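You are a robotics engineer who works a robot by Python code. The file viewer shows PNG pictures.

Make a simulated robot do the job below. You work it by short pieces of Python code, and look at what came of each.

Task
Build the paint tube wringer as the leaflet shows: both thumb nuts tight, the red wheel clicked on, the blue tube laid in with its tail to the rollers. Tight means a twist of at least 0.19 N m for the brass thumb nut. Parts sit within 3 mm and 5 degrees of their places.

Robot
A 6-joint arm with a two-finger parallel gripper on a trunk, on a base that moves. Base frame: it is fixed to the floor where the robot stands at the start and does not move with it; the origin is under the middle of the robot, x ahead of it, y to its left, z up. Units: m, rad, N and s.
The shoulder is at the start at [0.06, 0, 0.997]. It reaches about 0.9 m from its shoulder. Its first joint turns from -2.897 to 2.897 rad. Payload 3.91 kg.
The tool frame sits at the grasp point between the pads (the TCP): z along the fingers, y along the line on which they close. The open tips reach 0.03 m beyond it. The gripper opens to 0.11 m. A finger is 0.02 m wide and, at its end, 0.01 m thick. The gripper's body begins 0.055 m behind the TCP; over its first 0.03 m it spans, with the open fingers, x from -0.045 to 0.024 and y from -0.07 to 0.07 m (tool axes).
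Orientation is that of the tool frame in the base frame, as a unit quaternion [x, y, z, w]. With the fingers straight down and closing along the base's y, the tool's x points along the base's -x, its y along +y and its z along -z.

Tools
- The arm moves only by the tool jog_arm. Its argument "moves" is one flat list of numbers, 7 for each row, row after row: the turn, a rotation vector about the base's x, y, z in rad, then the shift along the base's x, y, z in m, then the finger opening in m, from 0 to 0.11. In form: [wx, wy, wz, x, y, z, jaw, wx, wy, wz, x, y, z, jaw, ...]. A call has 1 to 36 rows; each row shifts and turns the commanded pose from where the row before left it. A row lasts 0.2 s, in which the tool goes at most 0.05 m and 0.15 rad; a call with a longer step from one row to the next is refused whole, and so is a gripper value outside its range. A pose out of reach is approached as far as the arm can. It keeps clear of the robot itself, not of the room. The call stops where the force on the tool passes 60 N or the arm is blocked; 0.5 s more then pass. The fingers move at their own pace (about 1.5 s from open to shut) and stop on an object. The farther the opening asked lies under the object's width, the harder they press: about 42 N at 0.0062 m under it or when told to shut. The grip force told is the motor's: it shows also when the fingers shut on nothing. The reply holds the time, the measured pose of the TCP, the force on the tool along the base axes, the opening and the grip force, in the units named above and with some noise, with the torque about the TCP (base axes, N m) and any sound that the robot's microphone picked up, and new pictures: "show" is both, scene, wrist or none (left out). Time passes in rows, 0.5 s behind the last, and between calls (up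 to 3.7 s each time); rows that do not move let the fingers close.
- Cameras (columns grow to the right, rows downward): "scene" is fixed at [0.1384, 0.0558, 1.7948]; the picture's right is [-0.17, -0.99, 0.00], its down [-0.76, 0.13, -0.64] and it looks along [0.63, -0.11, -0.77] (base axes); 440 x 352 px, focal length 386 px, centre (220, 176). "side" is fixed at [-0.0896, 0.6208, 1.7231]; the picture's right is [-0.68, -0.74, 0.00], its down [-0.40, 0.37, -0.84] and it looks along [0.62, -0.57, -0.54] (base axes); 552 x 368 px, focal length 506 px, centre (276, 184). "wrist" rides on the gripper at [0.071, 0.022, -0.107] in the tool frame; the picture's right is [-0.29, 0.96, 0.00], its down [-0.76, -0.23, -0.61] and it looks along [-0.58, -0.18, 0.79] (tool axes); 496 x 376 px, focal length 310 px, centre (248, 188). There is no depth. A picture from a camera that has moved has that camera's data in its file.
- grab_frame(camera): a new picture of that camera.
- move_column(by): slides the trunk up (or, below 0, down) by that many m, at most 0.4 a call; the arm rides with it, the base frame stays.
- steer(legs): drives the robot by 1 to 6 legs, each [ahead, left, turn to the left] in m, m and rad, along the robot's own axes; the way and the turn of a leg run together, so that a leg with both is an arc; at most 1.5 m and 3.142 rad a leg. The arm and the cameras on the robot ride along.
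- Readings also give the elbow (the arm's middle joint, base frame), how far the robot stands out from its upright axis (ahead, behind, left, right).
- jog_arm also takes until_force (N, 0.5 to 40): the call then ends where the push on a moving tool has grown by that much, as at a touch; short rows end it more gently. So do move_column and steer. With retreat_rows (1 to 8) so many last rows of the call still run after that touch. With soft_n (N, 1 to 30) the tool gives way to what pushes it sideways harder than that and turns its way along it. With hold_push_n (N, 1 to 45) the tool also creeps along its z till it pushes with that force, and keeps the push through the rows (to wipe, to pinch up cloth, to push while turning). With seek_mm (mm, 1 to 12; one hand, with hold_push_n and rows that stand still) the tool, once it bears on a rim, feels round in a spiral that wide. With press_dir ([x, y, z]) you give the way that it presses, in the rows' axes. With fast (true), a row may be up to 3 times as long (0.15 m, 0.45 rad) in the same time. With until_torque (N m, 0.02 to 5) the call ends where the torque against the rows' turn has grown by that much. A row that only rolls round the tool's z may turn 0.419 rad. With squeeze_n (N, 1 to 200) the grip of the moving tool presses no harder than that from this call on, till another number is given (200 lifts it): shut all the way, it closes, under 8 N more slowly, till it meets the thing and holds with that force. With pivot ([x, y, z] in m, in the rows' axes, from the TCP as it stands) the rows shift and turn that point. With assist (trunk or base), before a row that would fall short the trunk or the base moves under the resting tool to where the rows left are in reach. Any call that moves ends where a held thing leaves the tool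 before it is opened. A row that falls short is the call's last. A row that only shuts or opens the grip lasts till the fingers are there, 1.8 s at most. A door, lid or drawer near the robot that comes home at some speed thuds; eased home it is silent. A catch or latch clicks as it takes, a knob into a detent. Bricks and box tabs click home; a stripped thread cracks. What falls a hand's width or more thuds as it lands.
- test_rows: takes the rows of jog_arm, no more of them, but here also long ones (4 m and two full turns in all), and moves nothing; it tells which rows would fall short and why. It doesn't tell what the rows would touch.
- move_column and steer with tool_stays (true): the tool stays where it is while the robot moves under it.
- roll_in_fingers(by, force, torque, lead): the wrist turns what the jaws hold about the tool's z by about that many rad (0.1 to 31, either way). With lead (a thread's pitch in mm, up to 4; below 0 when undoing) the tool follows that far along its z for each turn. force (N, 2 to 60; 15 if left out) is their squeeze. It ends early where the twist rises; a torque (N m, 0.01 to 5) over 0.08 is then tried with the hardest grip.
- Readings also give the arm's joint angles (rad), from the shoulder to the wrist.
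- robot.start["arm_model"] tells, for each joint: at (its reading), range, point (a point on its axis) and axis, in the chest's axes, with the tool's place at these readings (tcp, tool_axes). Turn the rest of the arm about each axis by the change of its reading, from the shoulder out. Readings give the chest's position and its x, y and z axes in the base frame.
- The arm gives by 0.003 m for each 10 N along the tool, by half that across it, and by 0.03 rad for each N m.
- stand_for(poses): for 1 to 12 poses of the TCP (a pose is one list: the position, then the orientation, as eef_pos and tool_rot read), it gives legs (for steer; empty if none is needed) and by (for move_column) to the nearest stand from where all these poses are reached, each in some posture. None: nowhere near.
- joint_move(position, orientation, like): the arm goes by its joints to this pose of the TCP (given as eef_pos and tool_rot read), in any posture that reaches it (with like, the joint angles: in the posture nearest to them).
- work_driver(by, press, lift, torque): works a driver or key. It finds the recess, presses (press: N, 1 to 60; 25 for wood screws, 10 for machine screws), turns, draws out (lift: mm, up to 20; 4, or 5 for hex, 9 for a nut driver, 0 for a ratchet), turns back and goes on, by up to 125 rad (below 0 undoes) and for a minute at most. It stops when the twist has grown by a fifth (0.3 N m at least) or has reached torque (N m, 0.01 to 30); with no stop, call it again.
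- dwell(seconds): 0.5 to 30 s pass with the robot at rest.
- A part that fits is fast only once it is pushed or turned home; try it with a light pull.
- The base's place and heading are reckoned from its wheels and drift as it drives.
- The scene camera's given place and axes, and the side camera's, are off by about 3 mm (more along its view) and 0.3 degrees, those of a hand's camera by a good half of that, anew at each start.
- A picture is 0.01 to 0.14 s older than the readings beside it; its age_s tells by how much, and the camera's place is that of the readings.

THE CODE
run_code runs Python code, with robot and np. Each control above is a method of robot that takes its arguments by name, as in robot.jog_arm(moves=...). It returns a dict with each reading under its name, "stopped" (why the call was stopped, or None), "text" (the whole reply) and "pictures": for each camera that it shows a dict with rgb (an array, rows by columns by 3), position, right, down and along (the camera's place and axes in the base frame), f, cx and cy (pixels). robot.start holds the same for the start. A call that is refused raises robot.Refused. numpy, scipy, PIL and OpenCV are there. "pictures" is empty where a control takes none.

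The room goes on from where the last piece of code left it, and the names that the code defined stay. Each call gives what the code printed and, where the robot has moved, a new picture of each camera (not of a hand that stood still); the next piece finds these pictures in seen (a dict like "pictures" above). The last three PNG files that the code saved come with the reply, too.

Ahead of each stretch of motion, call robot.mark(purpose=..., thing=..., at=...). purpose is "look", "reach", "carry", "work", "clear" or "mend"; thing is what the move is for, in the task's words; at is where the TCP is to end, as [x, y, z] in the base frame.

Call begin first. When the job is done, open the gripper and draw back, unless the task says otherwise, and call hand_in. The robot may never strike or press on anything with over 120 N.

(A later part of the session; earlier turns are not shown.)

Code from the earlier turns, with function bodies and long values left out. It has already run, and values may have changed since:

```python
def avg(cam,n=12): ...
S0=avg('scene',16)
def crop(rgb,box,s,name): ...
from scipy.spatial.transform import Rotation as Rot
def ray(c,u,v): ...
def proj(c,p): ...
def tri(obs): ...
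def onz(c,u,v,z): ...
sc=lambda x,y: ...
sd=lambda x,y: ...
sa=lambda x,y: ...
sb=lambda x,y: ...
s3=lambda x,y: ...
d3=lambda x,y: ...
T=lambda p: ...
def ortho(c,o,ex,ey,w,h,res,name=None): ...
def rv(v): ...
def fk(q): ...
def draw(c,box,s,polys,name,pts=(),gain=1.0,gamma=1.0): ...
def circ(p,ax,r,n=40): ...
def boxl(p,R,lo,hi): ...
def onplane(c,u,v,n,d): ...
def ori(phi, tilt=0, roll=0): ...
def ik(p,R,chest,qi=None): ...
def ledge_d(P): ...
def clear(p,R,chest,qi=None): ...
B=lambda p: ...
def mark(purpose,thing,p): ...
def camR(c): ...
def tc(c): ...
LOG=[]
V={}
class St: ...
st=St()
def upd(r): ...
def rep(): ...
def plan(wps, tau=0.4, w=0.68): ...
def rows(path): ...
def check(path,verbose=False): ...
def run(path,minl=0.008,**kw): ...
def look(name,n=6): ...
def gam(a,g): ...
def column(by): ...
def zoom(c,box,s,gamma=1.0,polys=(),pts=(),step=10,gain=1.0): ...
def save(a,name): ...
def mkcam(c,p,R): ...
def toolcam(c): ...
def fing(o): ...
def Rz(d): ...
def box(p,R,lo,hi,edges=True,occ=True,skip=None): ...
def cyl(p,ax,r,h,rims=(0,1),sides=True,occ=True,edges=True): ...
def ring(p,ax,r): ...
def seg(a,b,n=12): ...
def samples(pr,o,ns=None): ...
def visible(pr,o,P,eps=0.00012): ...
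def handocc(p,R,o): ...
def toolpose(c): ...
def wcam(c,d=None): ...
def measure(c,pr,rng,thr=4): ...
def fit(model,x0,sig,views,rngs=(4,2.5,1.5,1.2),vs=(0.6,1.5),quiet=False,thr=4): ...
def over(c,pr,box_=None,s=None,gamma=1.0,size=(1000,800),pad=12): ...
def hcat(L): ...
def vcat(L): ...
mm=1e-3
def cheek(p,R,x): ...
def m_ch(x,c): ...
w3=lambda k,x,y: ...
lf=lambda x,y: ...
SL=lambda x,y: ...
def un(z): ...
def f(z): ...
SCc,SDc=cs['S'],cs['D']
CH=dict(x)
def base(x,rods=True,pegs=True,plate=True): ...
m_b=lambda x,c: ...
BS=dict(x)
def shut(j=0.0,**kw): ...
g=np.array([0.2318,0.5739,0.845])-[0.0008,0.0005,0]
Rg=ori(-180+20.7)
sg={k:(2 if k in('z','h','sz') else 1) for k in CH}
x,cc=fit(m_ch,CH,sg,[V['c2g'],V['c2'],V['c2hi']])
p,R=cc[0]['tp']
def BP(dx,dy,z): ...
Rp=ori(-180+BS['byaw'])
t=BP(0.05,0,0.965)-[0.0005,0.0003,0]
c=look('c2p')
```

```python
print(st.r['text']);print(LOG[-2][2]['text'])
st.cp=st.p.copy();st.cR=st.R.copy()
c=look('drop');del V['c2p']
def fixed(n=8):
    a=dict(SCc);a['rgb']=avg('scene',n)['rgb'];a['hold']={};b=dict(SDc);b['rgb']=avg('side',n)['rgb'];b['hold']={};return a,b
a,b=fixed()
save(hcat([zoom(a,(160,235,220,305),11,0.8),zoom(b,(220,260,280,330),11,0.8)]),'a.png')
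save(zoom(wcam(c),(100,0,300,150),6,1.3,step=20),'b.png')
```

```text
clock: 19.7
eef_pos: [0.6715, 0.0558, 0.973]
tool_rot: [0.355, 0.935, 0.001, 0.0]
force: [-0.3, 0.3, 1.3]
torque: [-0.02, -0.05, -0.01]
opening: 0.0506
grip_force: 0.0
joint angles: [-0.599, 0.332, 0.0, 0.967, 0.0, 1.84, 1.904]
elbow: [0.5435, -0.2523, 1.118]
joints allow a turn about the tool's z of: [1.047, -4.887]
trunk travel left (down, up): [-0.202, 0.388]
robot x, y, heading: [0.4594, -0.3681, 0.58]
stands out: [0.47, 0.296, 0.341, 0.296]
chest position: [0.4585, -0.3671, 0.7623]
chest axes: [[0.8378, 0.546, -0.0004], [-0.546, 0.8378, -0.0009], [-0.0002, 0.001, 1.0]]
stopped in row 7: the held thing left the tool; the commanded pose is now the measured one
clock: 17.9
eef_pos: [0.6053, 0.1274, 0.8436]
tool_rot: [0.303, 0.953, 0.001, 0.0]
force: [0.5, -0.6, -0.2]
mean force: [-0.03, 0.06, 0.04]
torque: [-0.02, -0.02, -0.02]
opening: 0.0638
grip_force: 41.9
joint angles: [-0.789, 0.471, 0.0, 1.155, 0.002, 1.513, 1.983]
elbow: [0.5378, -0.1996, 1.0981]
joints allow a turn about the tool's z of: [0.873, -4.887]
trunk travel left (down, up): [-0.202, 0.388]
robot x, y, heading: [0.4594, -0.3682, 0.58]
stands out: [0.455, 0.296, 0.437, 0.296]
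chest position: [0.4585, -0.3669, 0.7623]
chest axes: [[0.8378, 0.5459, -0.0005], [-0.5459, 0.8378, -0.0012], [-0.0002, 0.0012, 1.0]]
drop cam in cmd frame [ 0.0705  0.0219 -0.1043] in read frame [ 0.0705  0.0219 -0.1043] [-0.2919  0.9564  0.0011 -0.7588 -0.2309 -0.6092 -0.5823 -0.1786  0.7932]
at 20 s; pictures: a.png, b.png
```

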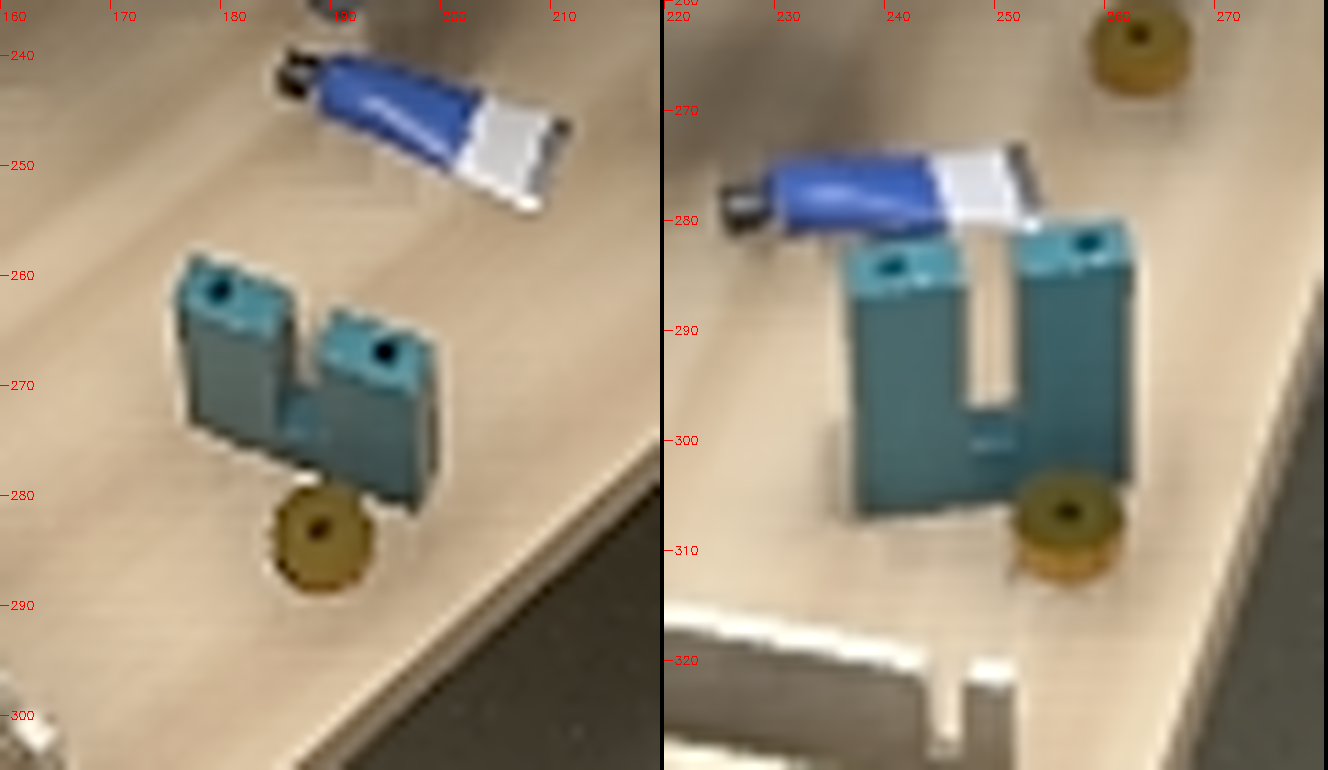

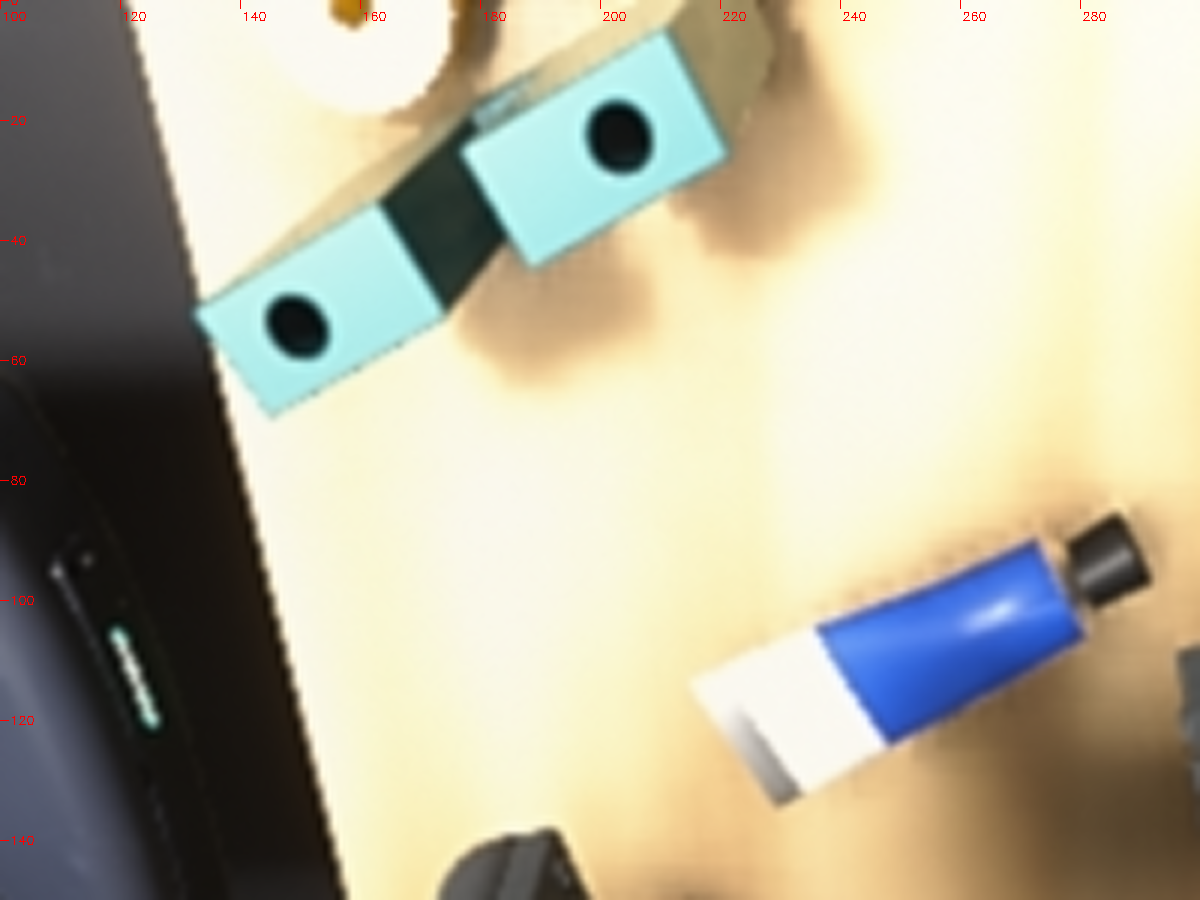

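```python
c=wcam(V['drop'])
h1=onz(c,100+619/6,137/6,0.85);h2=onz(c,100+297/6,326/6,0.85);print(h1,h2,np.linalg.norm(h1-h2))
print(tri([(c,100+619/6,137/6),(SCc,160+220/11,235+291/11),(SDc,220+(892-664)/11,260+266/11)]))
def m_c1(x,c): return cheek(np.array([x['a'],x['b'],x['z']])*mm,Rz(x['yaw']),x)
d=h1-h2;x0=dict(CH,a=(h1+h2)[0]*500,b=(h1+h2)[1]*500,yaw=np.degrees(np.arctan2(-d[0],d[1])),z=778.3,t=13.8,w=63.8)
x,cc=fit(m_c1,x0,dict(a=2,b=2,yaw=2,z=1),[V['drop']],rngs=(2,1.5,1.2))
save(over(cc[0],m_c1(x,cc[0])),'a.png');CX=x
print(np.abs(a['rgb'][275:292,180:197]-S0['rgb'][275:292,180:197]*a['rgb'][290:300,180:190].mean()/S0['rgb'][290:300,180:190].mean()).mean(2).round().astype(int))
```

```text
[0.2915 0.5602 0.85  ] [0.3094 0.5203 0.85  ] 0.04372537761025582
(array([0.291 , 0.5602, 0.8514]), [array([-0.29, -0.53]), array([ 0.12, -0.16]), array([-0.02,  0.09])])
a=301.16(0.60) b=539.91(0.61) z=776.69(0.64) yaw=24.47(0.13) | n [252] rms 0.21
   view corr [[-0.1, 0.0, 0.6, -0.2, -0.3, -0.0]]
[[ 13  93 120 116 113 116 124 119 112 112 118 117 116 117 118 117 117]
 [ 30  10  12  20  99 137 135 128 122 118 118 116 123 123 121 121 123]
 [ 22  15  19  12   9  28  81 137 134 132 124 122 125 116 118 119 120]
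 [ 28  23  27  25  35  33  33  23  12 130 122 145 136 122 123 121 120]
 [ 19  13  16  14  24  41  45   9  10  10  13  34 131 138 131 121 117]
 [ 14  14  16  16  28  26  11  14  22  19  14  11   9  26 106 136 130]
 [ 12  13  16  14  15  12  10  15  19  23  19  18  13   8  10  10  16]
 [  7   5   6   7   8  13  11  18   9   2   9  18  14  13  37  21  14]
 [  2   1   5   5   7  10  10  14   1   2  15  17  16  14  28  19  18]
 [  8   8   8   8   8  13  11  12  14   5  16  16  18  10  17  19  17]
 [  2   1   2   1  10  12   9  10  11  10  12  15  17   3  22  20  18]
 [  3   5   4   5   5   3  11   9  10   9  14  16   3   6  17  10  11]
 [  4   3   3   4  12   8   1   8   6   6   5   4   4  12  12  11  11]
 [  3   5   5   4   7   9   3   3   2   2   2   2   6  14   7   7   6]
 [  1   2   1   1   1   7   2   3   0   1   7   7   4   9   6   7   7]
 [  7   6   5   7   9   3   4   3   2   4   6   7   4   9   7   6   6]
 [  3   3   5   3   2   4   4   4   2   3   4   5   3   9   8   8   6]]
at 20 s; pictures: a.png
```

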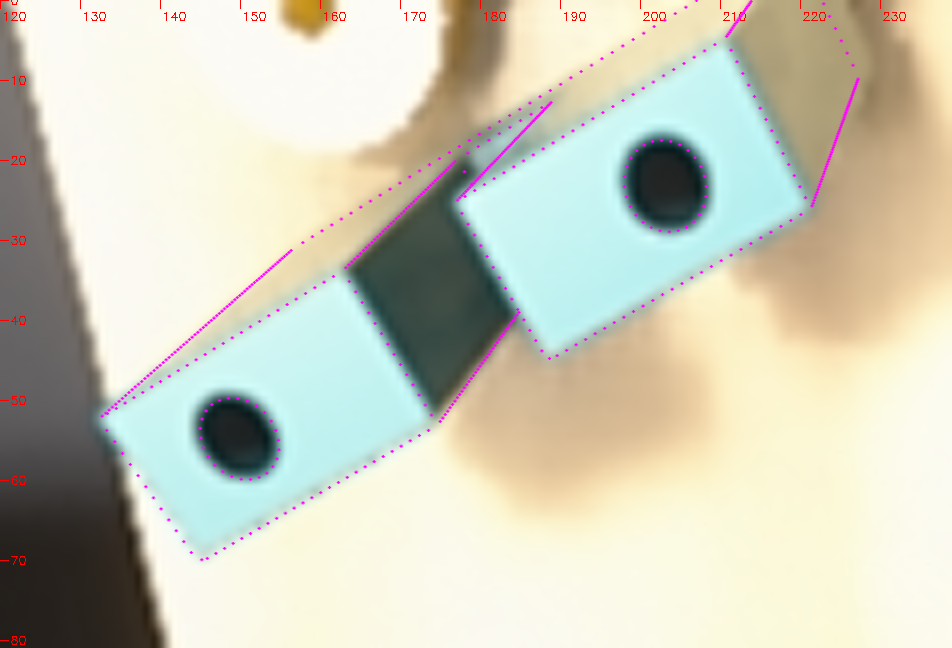

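```python
def run(path,minl=0.008,hold=0,**kw):
    o=check(path);assert o[:,0].max()<0.002 and o[:,1].min()>minl and o[:,3].min()>0.005,'unsafe'
    path=path+[path[-1]]*hold
    r=robot.jog_arm(moves=rows(path),**kw);upd(r)
    st.cp,st.cR,st.jaw=path[-1];st.tgt=path[-1]
    if r['stopped']: st.cp,st.cR=st.p.copy(),st.R.copy()
    rep();LOG.append((st.cp.copy(),st.cR.copy(),r))
    return r
g=np.array([0.3008,0.5400,0.833])-[0.0007,0.0,0];Rg=ori(-180+24.4)
mark('mend','teal side cheek',g)
run(plan([(g+[0,0,0.075],Rg,0.078,0.15),(g,Rg,0.078,0.08)]))
c=look('c2g2')
x,cc=fit(m_c1,CX,dict(a=2,b=2,yaw=2,z=1),[V['c2g2'],V['drop']])
p,R=cc[0]['tp'];e=R.T@(np.array([x['a'],x['b'],x['z']])*mm-p);print('cheek in tool',e,Rot.from_matrix(R@ori(-180+x['yaw']).T).as_rotvec())
assert np.abs(e[:2]).max()<0.0025
shut(0.0)
run(plan([(st.cp+[0,0,0.02],None,None,0.06)]),hold=3)
c=look('c2l')
save(hcat([zoom(wcam(V[k]),(150,60,370,240),3,0.7,step=20) for k in('c2g2','c2l')]),'a.png')
```

```text
rows 10 ikerr 0.0000 ledge 0.055 body 0.109 wall 0.270 tip 0.0245 q [-0.72  0.29  0.    1.44  0.    1.41  1.85]
t 22.4 stop: None | p [0.2999 0.5388 0.831 ] d(mm) [-0.2 -1.2 -2. ] dR(mrad) [-2.8  0.2 -1.4] F [ 0.1  0.3 -0.3] M [-0.    0.01 -0.03] open 0.0783 grip 0.1 chest z 0.7623
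   > joints allow a turn about the tool's z of: [1.047, -4.712]
c2g2 cam in cmd frame [ 0.0701  0.0207 -0.1056] in read frame [ 0.0697  0.0213 -0.1076] [-0.2942  0.9557  0.0016 -0.7589 -0.2326 -0.6082 -0.581  -0.1802  0.7937]
a=300.94(0.43) b=540.45(0.43) z=776.22(0.44) yaw=24.40(0.08) | n [485, 252] rms 0.25
   view corr [[0.3, -0.6, -0.2, 0.9, 0.8, 0.4], [-0.3, 0.5, 0.3, 0.2, -0.1, -0.6]]
cheek in tool [-0.0009  0.0014  0.0554] [-0.0015  0.0012 -0.0023]
t 23.5 stop: None | p [0.2998 0.5391 0.8311] d(mm) [-0.3 -0.9 -1.9] dR(mrad) [ 1.3 -1.5 -3.4] F [-0.1  0.7  2. ] M [-0.02 -0.05  0.02] open 0.0637 grip 42.0 chest z 0.7623
   > mean force: [0.54, -0.05, 1.05]
   > joints allow a turn about the tool's z of: [1.047, -4.712]
rows 4 ikerr 0.0000 ledge 0.129 body 0.112 wall 0.314 tip 0.0272 q [-0.72  0.28  0.    1.39  0.    1.47  1.85]
t 25.0 stop: None | p [0.2998 0.5397 0.8521] d(mm) [-0.3 -0.3 -0.9] dR(mrad) [ 0.   0.  -3.4] F [-0.6  0.6 -1.1] M [ 0.02 -0.01  0.03] open 0.0637 grip 42.1 chest z 0.7623
   > mean force: [-0.01, 0.07, -1.41]
   > joints allow a turn about the tool's z of: [1.047, -4.712]
c2l cam in cmd frame [ 0.0702  0.0204 -0.1049] in read frame [ 0.0699  0.0203 -0.1058] [-0.2927  0.9562 -0.0027 -0.7586 -0.234  -0.6082 -0.5822 -0.176   0.7938]
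at 25 s; pictures: scene, wrist, side, a.png
```

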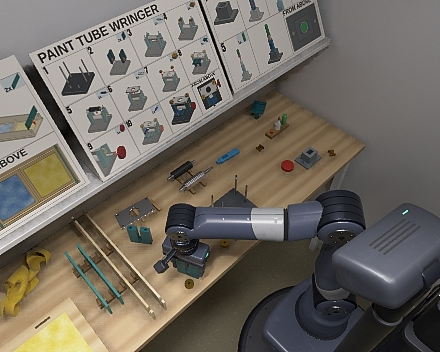

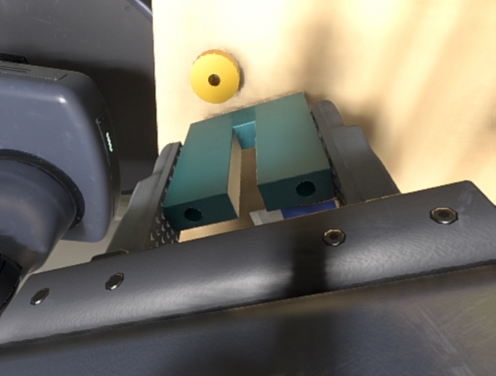

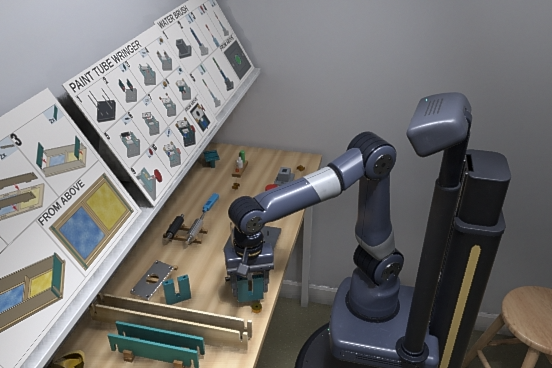

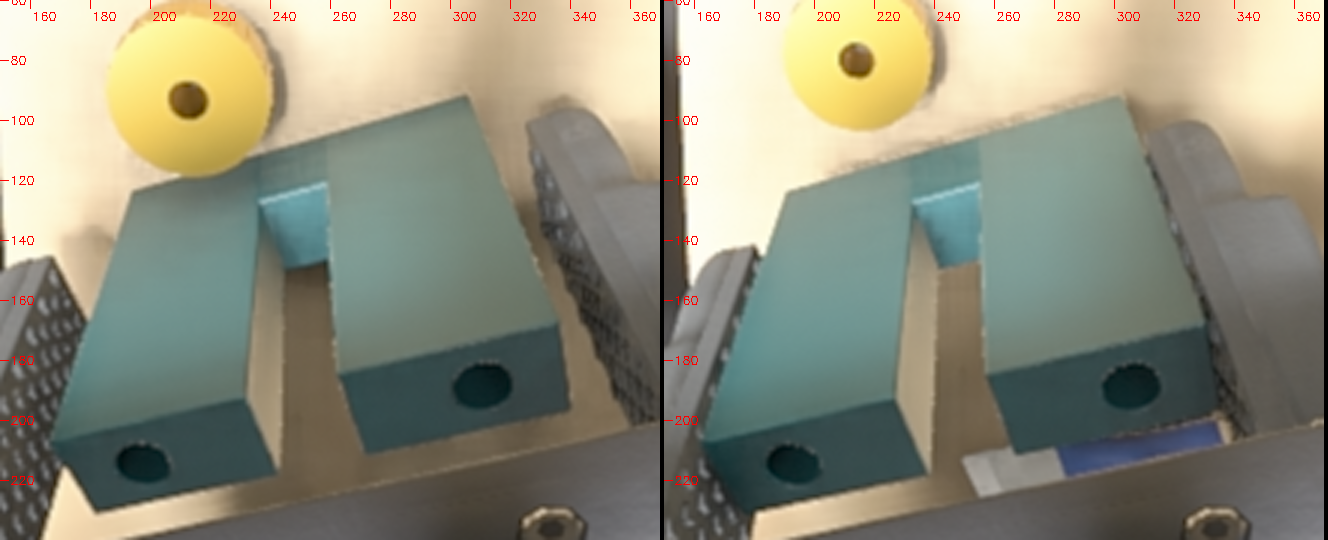

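```python
t=BP(0.05,0,0.953)
mark('carry','teal side cheek',BP(0.05,0,0.846))
run(plan([(st.cp+[0.005,0.002,0.02],None,None,0.12),([0.42,0.59,0.962],ori(-170),None,0.17),(t+[-0.03,0,0.009],Rp,None,0.17),(t,Rp,None,0.08)]),hold=2)
c=look('c2p')
save(zoom(wcam(c),(130,0,400,240),5,0.7,step=20),'a.png')
```

```text
rows 14 ikerr 0.0000 ledge 0.031 body 0.135 wall 0.235 tip 0.0501 q [0.05 0.23 0.   1.15 0.   1.76 1.51]
t 29.4 stop: None | p [0.5876 0.6227 0.9513] d(mm) [-0.3  0.3 -1.7] dR(mrad) [-1.9  3.5  0.8] F [-0.   0.5 -1.6] M [-0.02  0.01  0.01] open 0.0637 grip 41.8 chest z 0.7623
   > mean force: [-0.14, 0.19, -1.26]
   > joints allow a turn about the tool's z of: [1.396, -4.538]
c2p cam in cmd frame [ 0.0705  0.0214 -0.1048] in read frame [ 0.0705  0.021  -0.1063] [-0.2889  0.9574  0.0008 -0.7621 -0.2296 -0.6053 -0.5793 -0.1754  0.796 ]
at 29 s; pictures: scene, wrist, side, a.png
```

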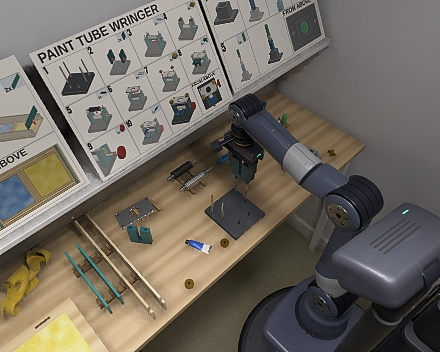

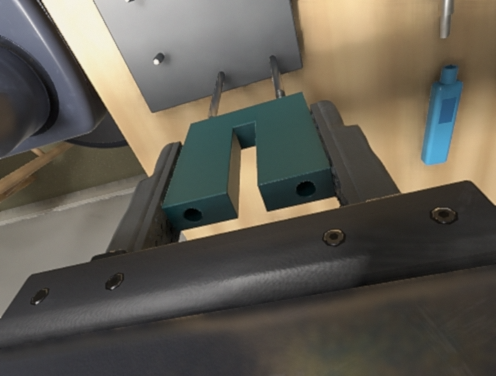

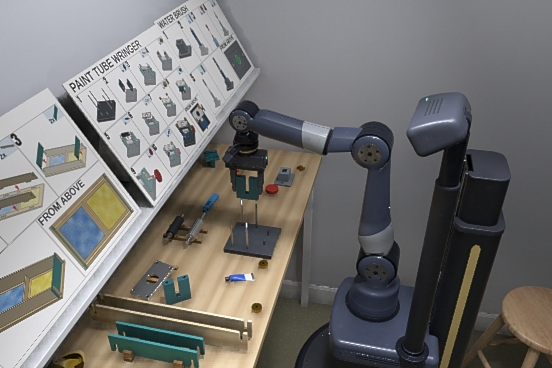

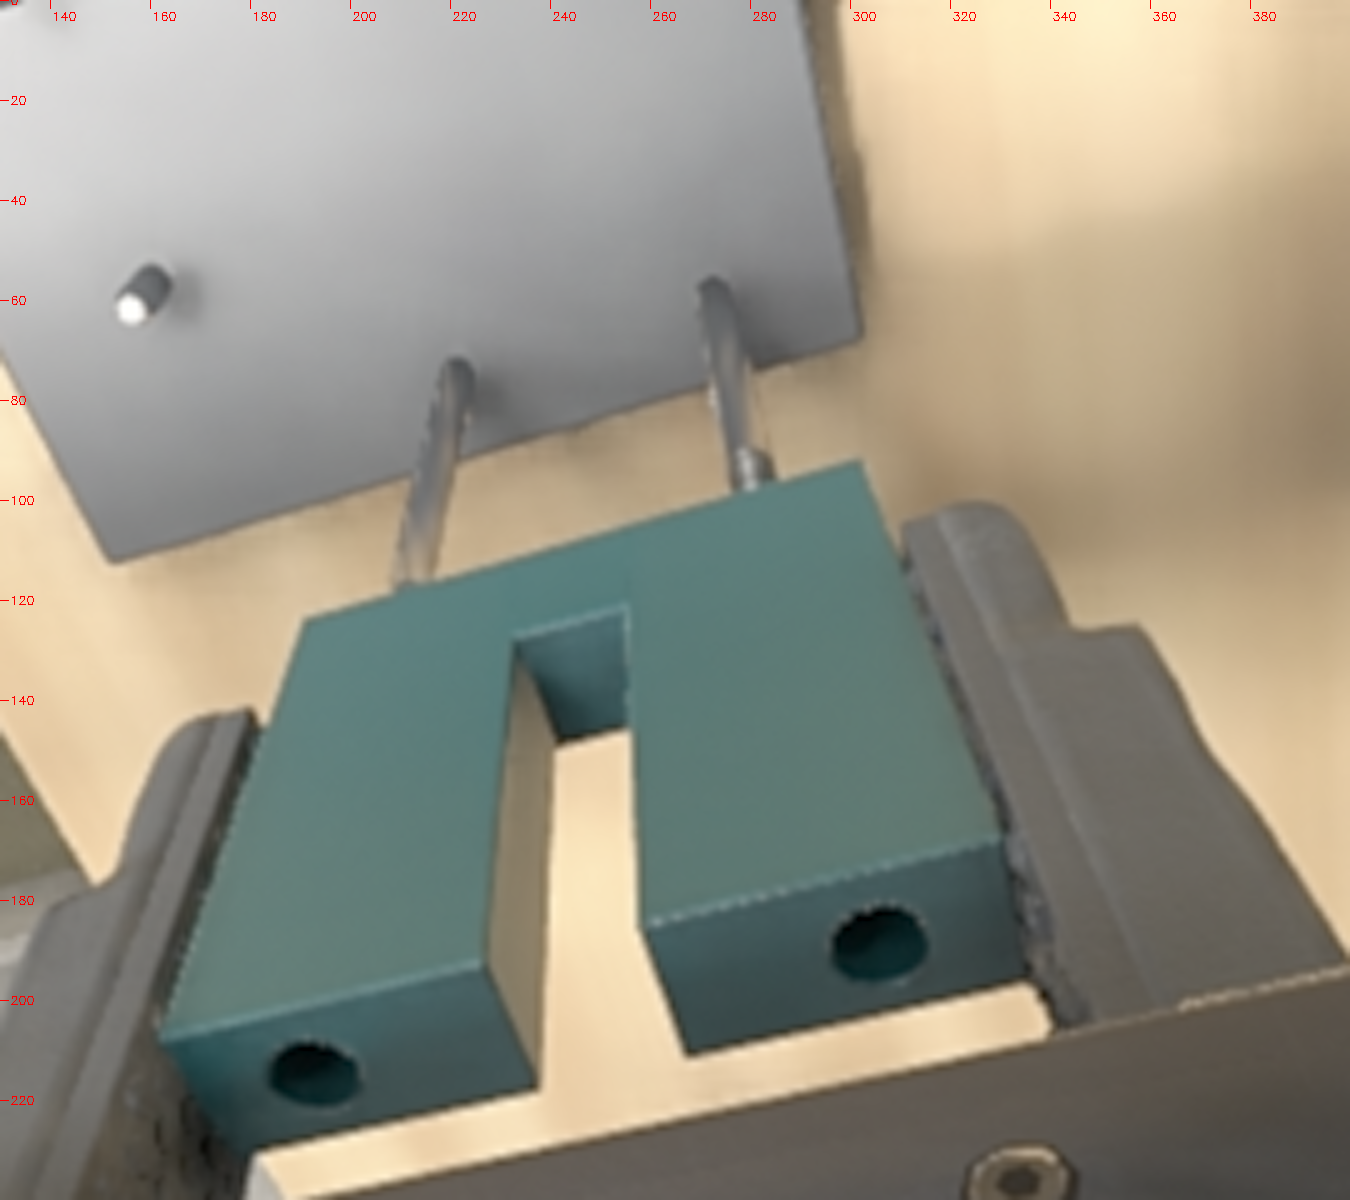

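```python
CH.update(w=63.9,t=13.9,h=72,sw=11.4,sz=19.5,hs=44,hr=3.45)
RF=np.diag([1.,-1,-1])
def held(x,c,R0=RF):
    p,R=c['tp'];return p+R@(np.array([x['hx'],x['hy'],x['hz']])*mm),R@R0@rv(np.radians([x['rx'],x['ry'],x['rz']]))
def m_hc(x,c): return cheek(*held(x,c),x)
x0=dict(CH,hx=-0.9,hy=0,hz=55,rx=0,ry=0,rz=0)
xh,cc=fit(m_hc,x0,dict(hx=2,hy=2,hz=2,rx=1,ry=1,rz=1,t=.3,h=.5,sz=1,sw=.3,hr=.2,w=.1),[V['c2p']],rngs=(3,1.5,1.2))
def m_j(x,c): return base(x)+(cheek(*held(x,c),x) if c.get('held') else [])
V['c2p']['held']=True
x0=dict(xh);x0.update(BS);x0['hs']=44
sgb=dict(ba=2,bb=2,bz=2,byaw=1,bw=.5,bf=.5,bk=.5,bt=1,rs=.5,rr=.5,h1=1,h2=1,ps=1,pb=.5,pr=.5,ph=2)
x,cc=fit(m_j,x0,sgb,[V['c2p'],V['drop'],V['w1'],V['c2hi']],rngs=(3,2,1.5,1.2))
BS.update({k:x[k] for k in BS})
ph,Rh=held(x,cc[0]);print('cheek bottom - rods',(ph-BP(x['rs']/2*mm,0,x['bz']*mm))*1e3,'rot',np.degrees(Rot.from_matrix(Rh@Rz(180+x['byaw']).T).as_rotvec()))
save(over(cc[0],m_j(x,cc[0]),size=(1300,1200),gamma=0.7),'a.png')
```

```text
w=63.86(0.09) t=13.09(0.06) h=72.36(0.34) sw=11.37(0.05) sz=20.44(0.26) hr=3.45(0.04) hx=-0.29(0.14) hy=-0.52(0.07) hz=55.77(0.34) rx=0.12(0.06) ry=-0.09(0.13) rz=0.01(0.07) | n [396] rms 0.18
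   view corr [[0.0, -0.0, 0.0, 0.0, 0.0, 0.0]]
ba=538.30(0.41) bb=622.26(0.37) bz=793.50(0.57) byaw=-0.47(0.07) bw=128.88(0.24) bf=94.71(0.18) bk=44.09(0.16) bt=13.34(0.22) rs=99.38(0.25) rr=2.70(0.04) h1=93.10(0.64) h2=86.16(0.86) ps=42.80(0.36) pb=64.12(0.20) pr=2.31(0.09) ph=17.10(0.70) | n [654, 135, 167, 266] rms 0.22
   view corr [[-0.3, 0.8, 0.0, 0.4, 0.4, -0.4], [-0.1, -0.3, -0.0, 0.2, 0.1, -1.1], [0.3, 0.1, 0.1, 0.3, -0.3, -0.0], [-0.0, -0.6, -0.2, -0.9, 0.6, -0.7]]
cheek bottom - rods [ -0.3868   1.4589 102.1695] rot [-0.1351  0.3493  0.0282]
at 29 s; pictures: a.png
```

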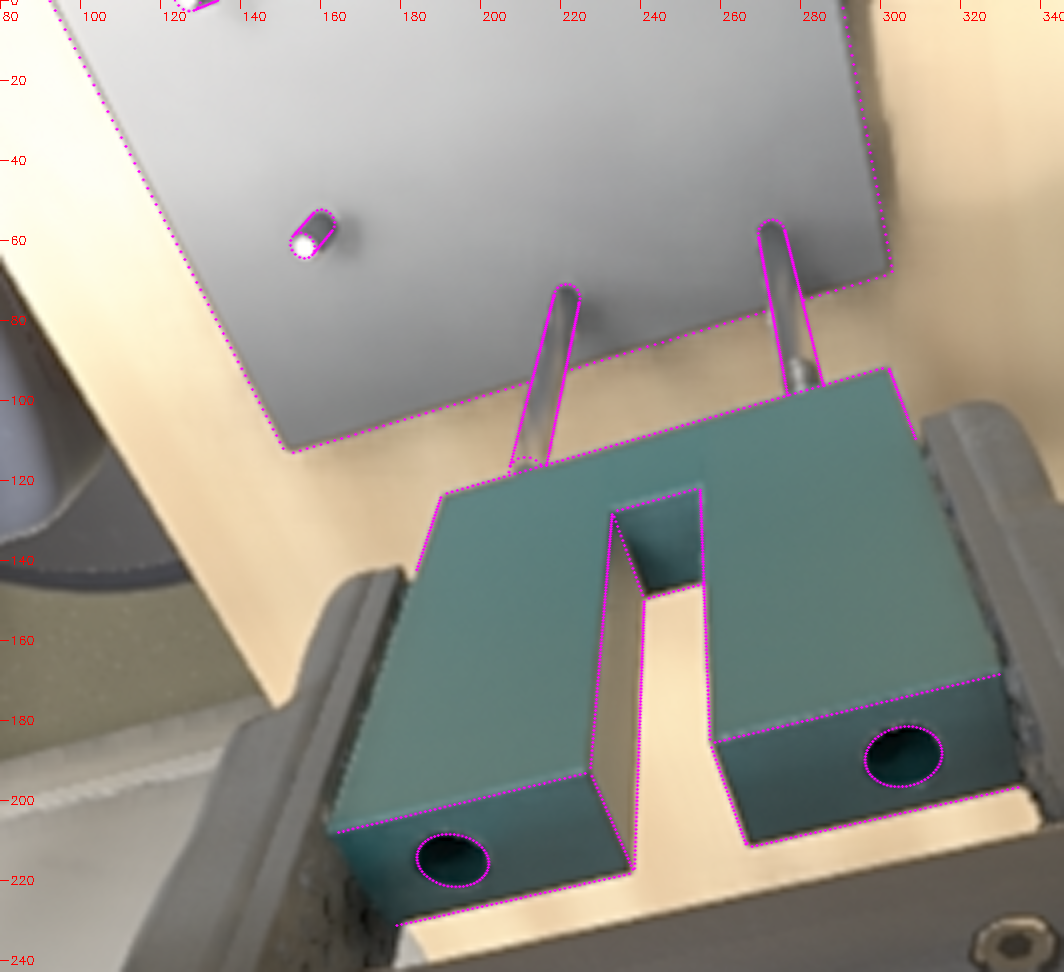

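```python
c=cc[0]
save(hcat([zoom(c,(198,95,228,125),22,0.8,step=5),zoom(c,(265,75,295,105),22,0.8,step=5)]),'a.png')
for u,v in((280.3,95),(212.6,116)):
    q=onplane(c,u,v,Rh[:,0],ph@Rh[:,0]);print((q-ph)*1e3)
for sy in(-1,1):
    q=BP(x['rs']/2*mm,sy*.022,x['bz']*mm+0.08);print(proj(c,q))
```

```text
[  0.0317  20.2532 -20.4999]
[ -0.2869 -22.8835 -18.1573]
[212.6415 114.269 ]
[280.7555  94.6753]
at 29 s; pictures: a.png
```

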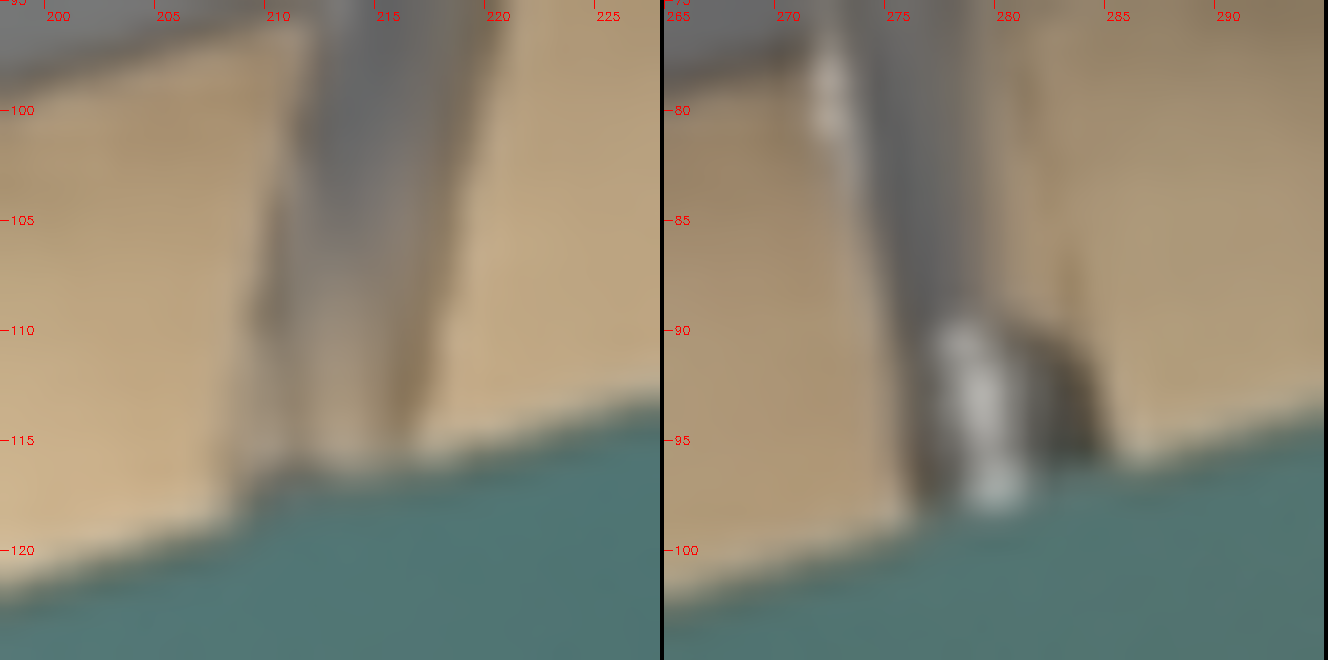

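```python
def nudge(d,rot=(0,0,0),piv=None):
    Rr=rv(np.radians(rot));off=np.zeros(3) if piv is None else st.cR@(np.array(piv)*mm)
    return st.cp+np.array(d)*mm+off-Rr@off,Rr@st.cR
p,R=nudge([0.3,-1.3,-6.5],[0.1,-0.25,0],[0,0,55])
run(plan([(p,R,None,0.03)],tau=0.2))
def relc(name,xh,side,extra=[]):
    c=look(name);c['held']=True
    x0=dict(xh);x0.update(BS);x0['hs']=44
    x,cc=fit(lambda x,c:m_j(x,c)+extra,x0,dict(hx=.1,hy=.1,hz=.1),[c],rngs=(3,2,1.5,1.2))
    ph,Rh=held(x,cc[0]);e=(ph-BP(side*x['rs']/2*mm,0,x['bz']*mm))*1e3;er=np.degrees(Rot.from_matrix(Rh@Rz(180+x['byaw']).T).as_rotvec())
    print('cheek bottom - rods',e,'rot',er)
    save(over(cc[0],m_j(x,cc[0]),size=(1100,900),gamma=0.7),'a.png');return e,er
e,er=relc('c2p2',xh,1)
```

```text
rows 3 ikerr 0.0000 ledge 0.035 body 0.223 wall 0.236 tip 0.1379 q [ 0.05  0.22  0.    1.18 -0.    1.74  1.51]
t 30.3 stop: None | p [0.5867 0.622  0.9451] d(mm) [-1.3  1.  -1.4] dR(mrad) [ 2.8 -0.   0.8] F [ 0.2  1.6 -1.4] M [-0.    0.01  0.01] open 0.0637 grip 42.1 chest z 0.7623
   > joints allow a turn about the tool's z of: [1.396, -4.538]
c2p2 cam in cmd frame [ 0.0706  0.021  -0.1043] in read frame [ 0.0692  0.0204 -0.1056] [-0.289   0.9573 -0.0028 -0.7615 -0.2317 -0.6053 -0.5803 -0.1728  0.7959]
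hx=-0.27(0.04) hy=-0.51(0.02) hz=55.76(0.06) | n [651] rms 0.21
   view corr [[-0.6, 0.5, 0.4, 0.7, 1.0, -0.2]]
cheek bottom - rods [-0.729   0.4639 95.9718] rot [ 0.21   -0.0022  0.0344]
at 30 s; pictures: scene, wrist, side, a.png
```

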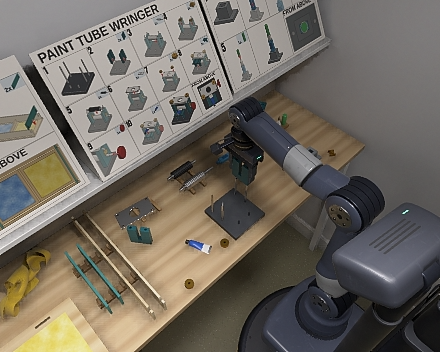

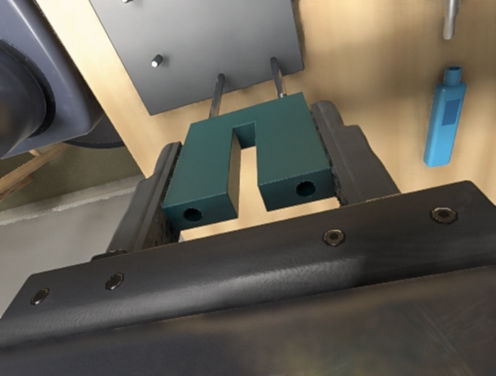

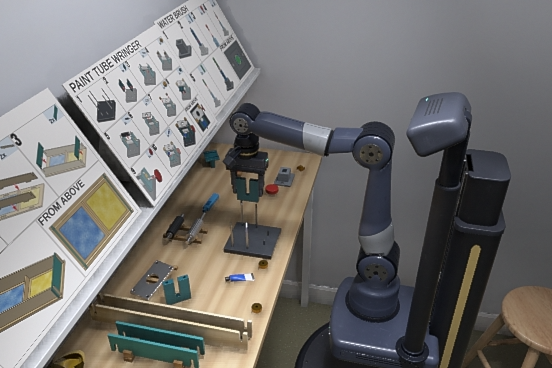

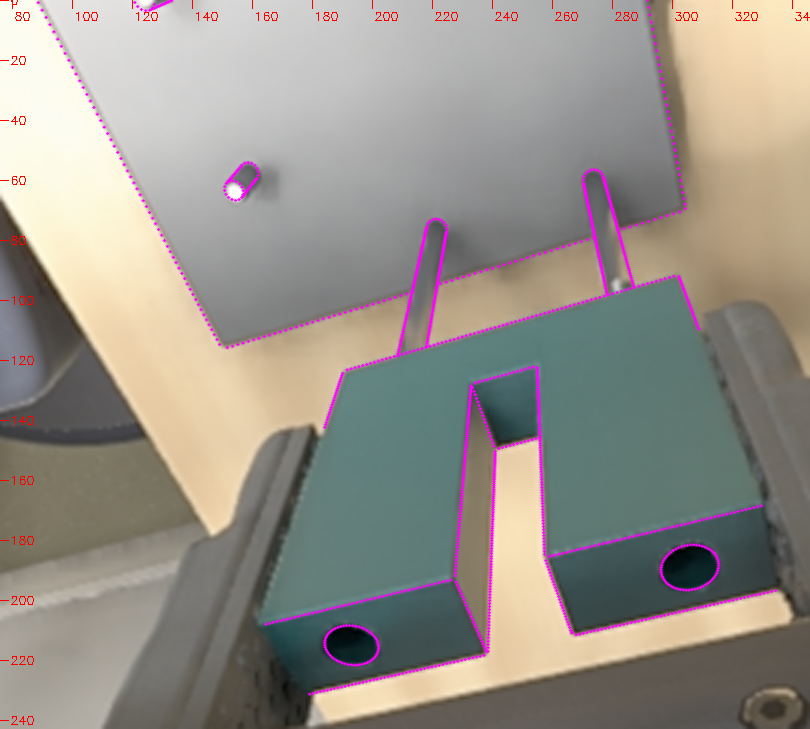

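```python
def line(wps,step=0.005):
    out=[];p,R=st.cp,st.cR
    for p2,R2 in wps:
        R2=R if R2 is None else R2;n=max(1,int(np.ceil(np.linalg.norm(p2-p)/step)));dv=Rot.from_matrix(R2@R.T).as_rotvec()
        out+=[(p+(p2-p)*(i+1)/n,rv(dv*(i+1)/n)@R,st.jaw) for i in range(n)];p,R=p2,R2
    return out
p,R=nudge([0.6,-0.45,-0.7],[-0.1,0,0],[0,0,55])
run(line([(p,R),(p-[0,0,0.003],R),(p-[0,0,0.098],R)]),until_force=5)
e,er=relc('c2p3',xh,1)
```

```text
rows 21 ikerr 0.0000 ledge 0.037 body 0.124 wall 0.237 tip 0.0393 q [ 0.05  0.24  0.    1.45 -0.    1.45  1.51]
t 32.3 stop: stopped in row 7: the force on the tool changed by as much as was asked; the commanded pose now lies on the row's line, as far along as the tool got | p [0.5881 0.6215 0.9258] d(mm) [0. 0. 0.] dR(mrad) [0. 0. 0.] F [ 1.  -0.3 -0.8] M [ 0.02 -0.05  0.  ] open 0.0637 grip 41.3 chest z 0.7612
   > joints allow a turn about the tool's z of: [1.396, -4.538]
   > stopped in row 7: the force on the tool changed by as much as was asked; the commanded pose now lies on the row's line, as far along as the tool got
c2p3 cam in cmd frame [ 0.0701  0.0194 -0.1081] in read frame [ 0.0701  0.0194 -0.1081] [-0.2892  0.9573  0.0006 -0.7602 -0.2293 -0.608  -0.5818 -0.1762  0.794 ]
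hx=-0.29(0.04) hy=-0.52(0.02) hz=55.78(0.06) | n [633] rms 0.20
   view corr [[-1.1, 0.7, -0.2, 0.3, 2.0, -0.4]]
cheek bottom - rods [-0.0206 -0.3921 77.3441] rot [ 0.2043 -0.1023  0.0388]
at 32 s; pictures: scene, wrist, side, a.png
```

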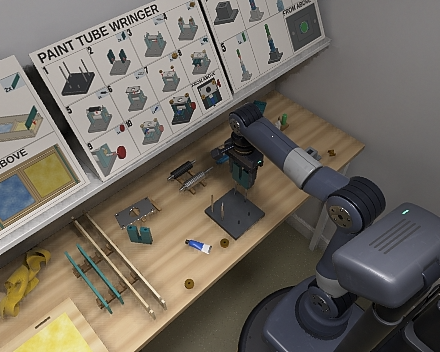

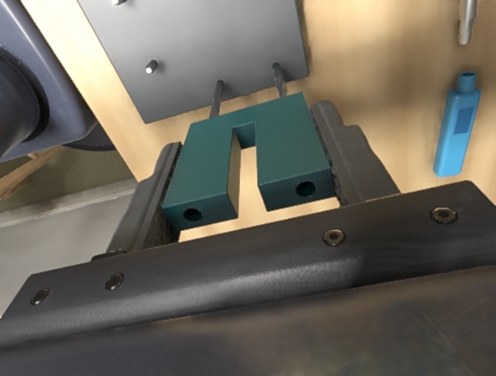

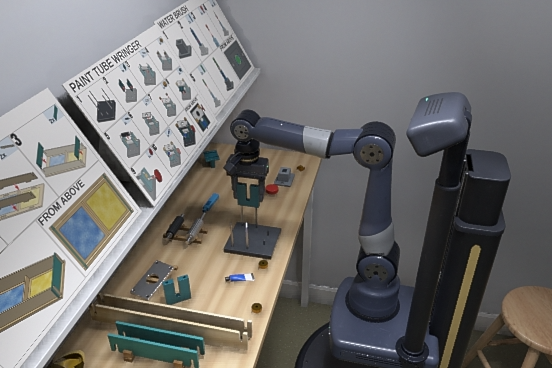

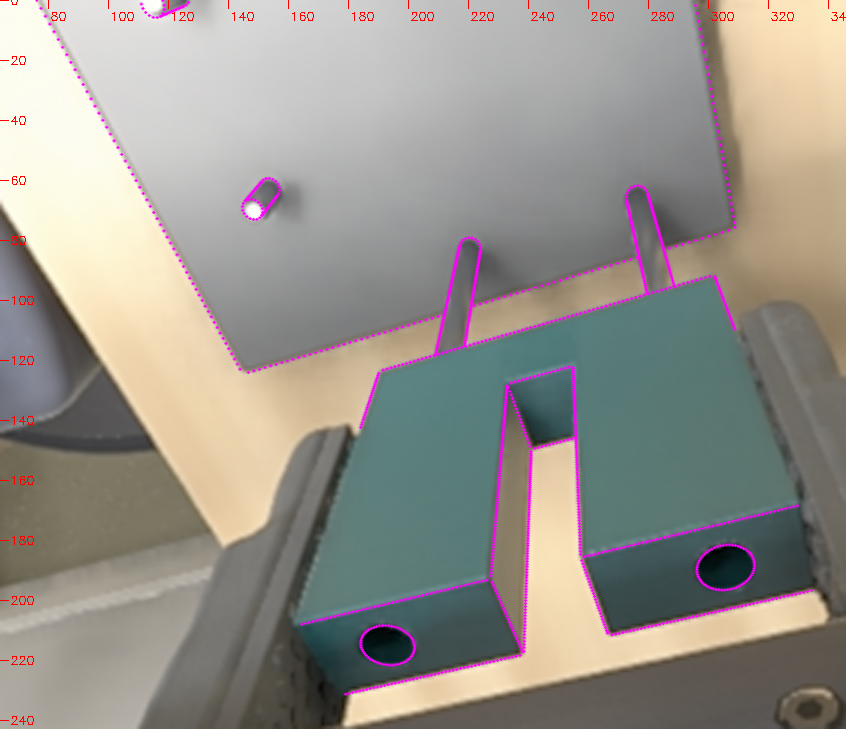

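```python
def run(path,minl=0.008,hold=0,**kw):
    o=check(path);assert o[:,0].max()<0.002 and o[:,1].min()>minl and o[:,3].min()>0.005,'unsafe'
    path=path+[path[-1]]*hold;p0=(st.cp.copy(),st.cR.copy(),st.jaw)
    r=robot.jog_arm(moves=rows(path),**kw);upd(r)
    st.cp,st.cR,st.jaw=path[-1];st.tgt=path[-1]
    if r['stopped']:
        if "row's line" in r['stopped']:
            best=None
            for A,Bq in zip([p0]+path[:-1],path):
                d=Bq[0]-A[0];t=np.clip((st.p-A[0])@d/(d@d+1e-15),0,1);q=A[0]+t*d;e=np.linalg.norm(q-st.p)
                if best is None or e<best[0]: best=(e,q,rv(t*Rot.from_matrix(Bq[1]@A[1].T).as_rotvec())@A[1])
            st.cp,st.cR=best[1:]
        else: st.cp,st.cR=st.p.copy(),st.R.copy()
    rep();LOG.append((st.cp.copy(),st.cR.copy(),r))
    return r
st.cp=np.r_[st.tgt[0][:2],st.p[2]+0.001];st.cR=st.tgt[1]
p,R=nudge([0,0.3,-4],[-0.1,0.05,0],[0,0,55])
run(line([(p,R),(p-[0,0,0.076],R)]),until_force=6)
e,er=relc('c2p4',xh,1)
```

```text
rows 17 ikerr 0.0000 ledge 0.046 body 0.123 wall 0.237 tip 0.0382 q [ 0.05  0.24  0.    1.45 -0.    1.45  1.51]
t 33.2 stop: stopped in row 2: the force on the tool changed by as much as was asked; the commanded pose now lies on the row's line, as far along as the tool got | p [0.5881 0.622  0.9258] d(mm) [-0.5  1.2  0.1] dR(mrad) [ 6.  -2.   0.8] F [ 2.1  0.8 -1.6] M [ 0.02 -0.05  0.03] open 0.0637 grip 41.6 chest z 0.7612
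   > joints allow a turn about the tool's z of: [1.396, -4.538]
   > stopped in row 2: the force on the tool changed by as much as was asked; the commanded pose now lies on the row's line, as far along as the tool got
c2p4 cam in cmd frame [ 0.071   0.0199 -0.1081] in read frame [ 0.0703  0.0194 -0.108 ] [-0.2883  0.9575 -0.0059 -0.7586 -0.2322 -0.6089 -0.5843 -0.171   0.7933]
hx=-0.28(0.04) hy=-0.52(0.02) hz=55.77(0.06) | n [636] rms 0.21
   view corr [[-1.1, 0.8, -0.1, 0.1, 1.7, -0.5]]
cheek bottom - rods [-0.0158  0.1302 77.4064] rot [ 0.186  -0.1506  0.0375]
at 33 s; pictures: scene, wrist, side, a.png
```

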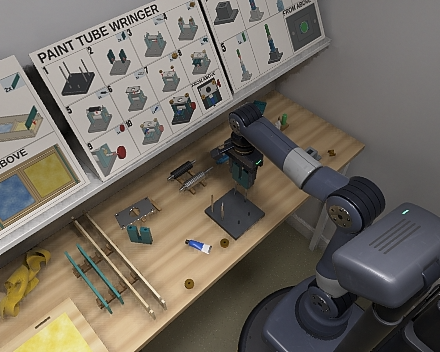

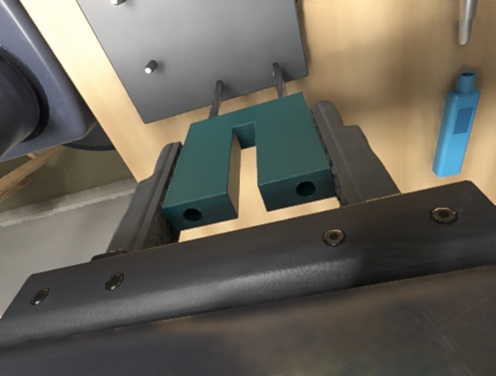

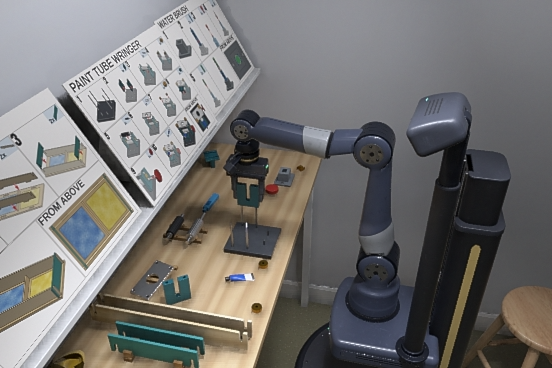

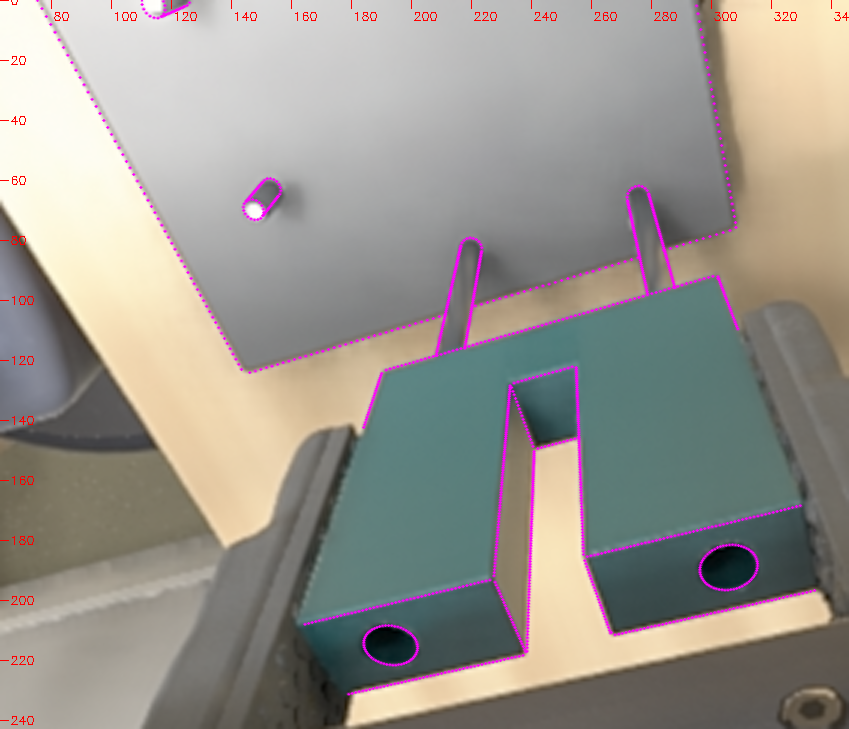

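```python
p,R=nudge([1.1,-0.1,0])
run(line([(p,R),(p-[0,0,0.002],R),(p-[0,0,0.083],R)]),until_force=6)
e,er=relc('c2p5',xh,1)
```

```text
rows 19 ikerr 0.0000 ledge 0.045 body 0.119 wall 0.237 tip 0.0341 q [ 0.05  0.24  0.    1.46 -0.    1.44  1.51]
t 34.5 stop: stopped in row 4: the force on the tool changed by as much as was asked; the commanded pose now lies on the row's line, as far along as the tool got | p [0.5888 0.6215 0.9257] d(mm) [0.1 0.8 0. ] dR(mrad) [5.  4.2 0.8] F [ 0.4  0.4 -1.1] M [-0.04  0.   -0.02] open 0.0637 grip 41.6 chest z 0.7612
   > joints allow a turn about the tool's z of: [1.396, -4.363]
   > stopped in row 4: the force on the tool changed by as much as was asked; the commanded pose now lies on the row's line, as far along as the tool got
c2p5 cam in cmd frame [ 0.0697  0.0214 -0.106 ] in read frame [ 0.0702  0.0212 -0.1056] [-0.2874  0.9579 -0.0025 -0.7636 -0.2307 -0.6032 -0.5783 -0.1714  0.7977]
hx=-0.29(0.04) hy=-0.52(0.02) hz=55.78(0.06) | n [636] rms 0.21
   view corr [[-0.9, -0.1, 1.0, -1.2, 1.7, -0.2]]
cheek bottom - rods [ 0.433  -0.4186 77.1178] rot [0.0541 0.2513 0.0823]
at 34 s; pictures: scene, wrist, side, a.png
```

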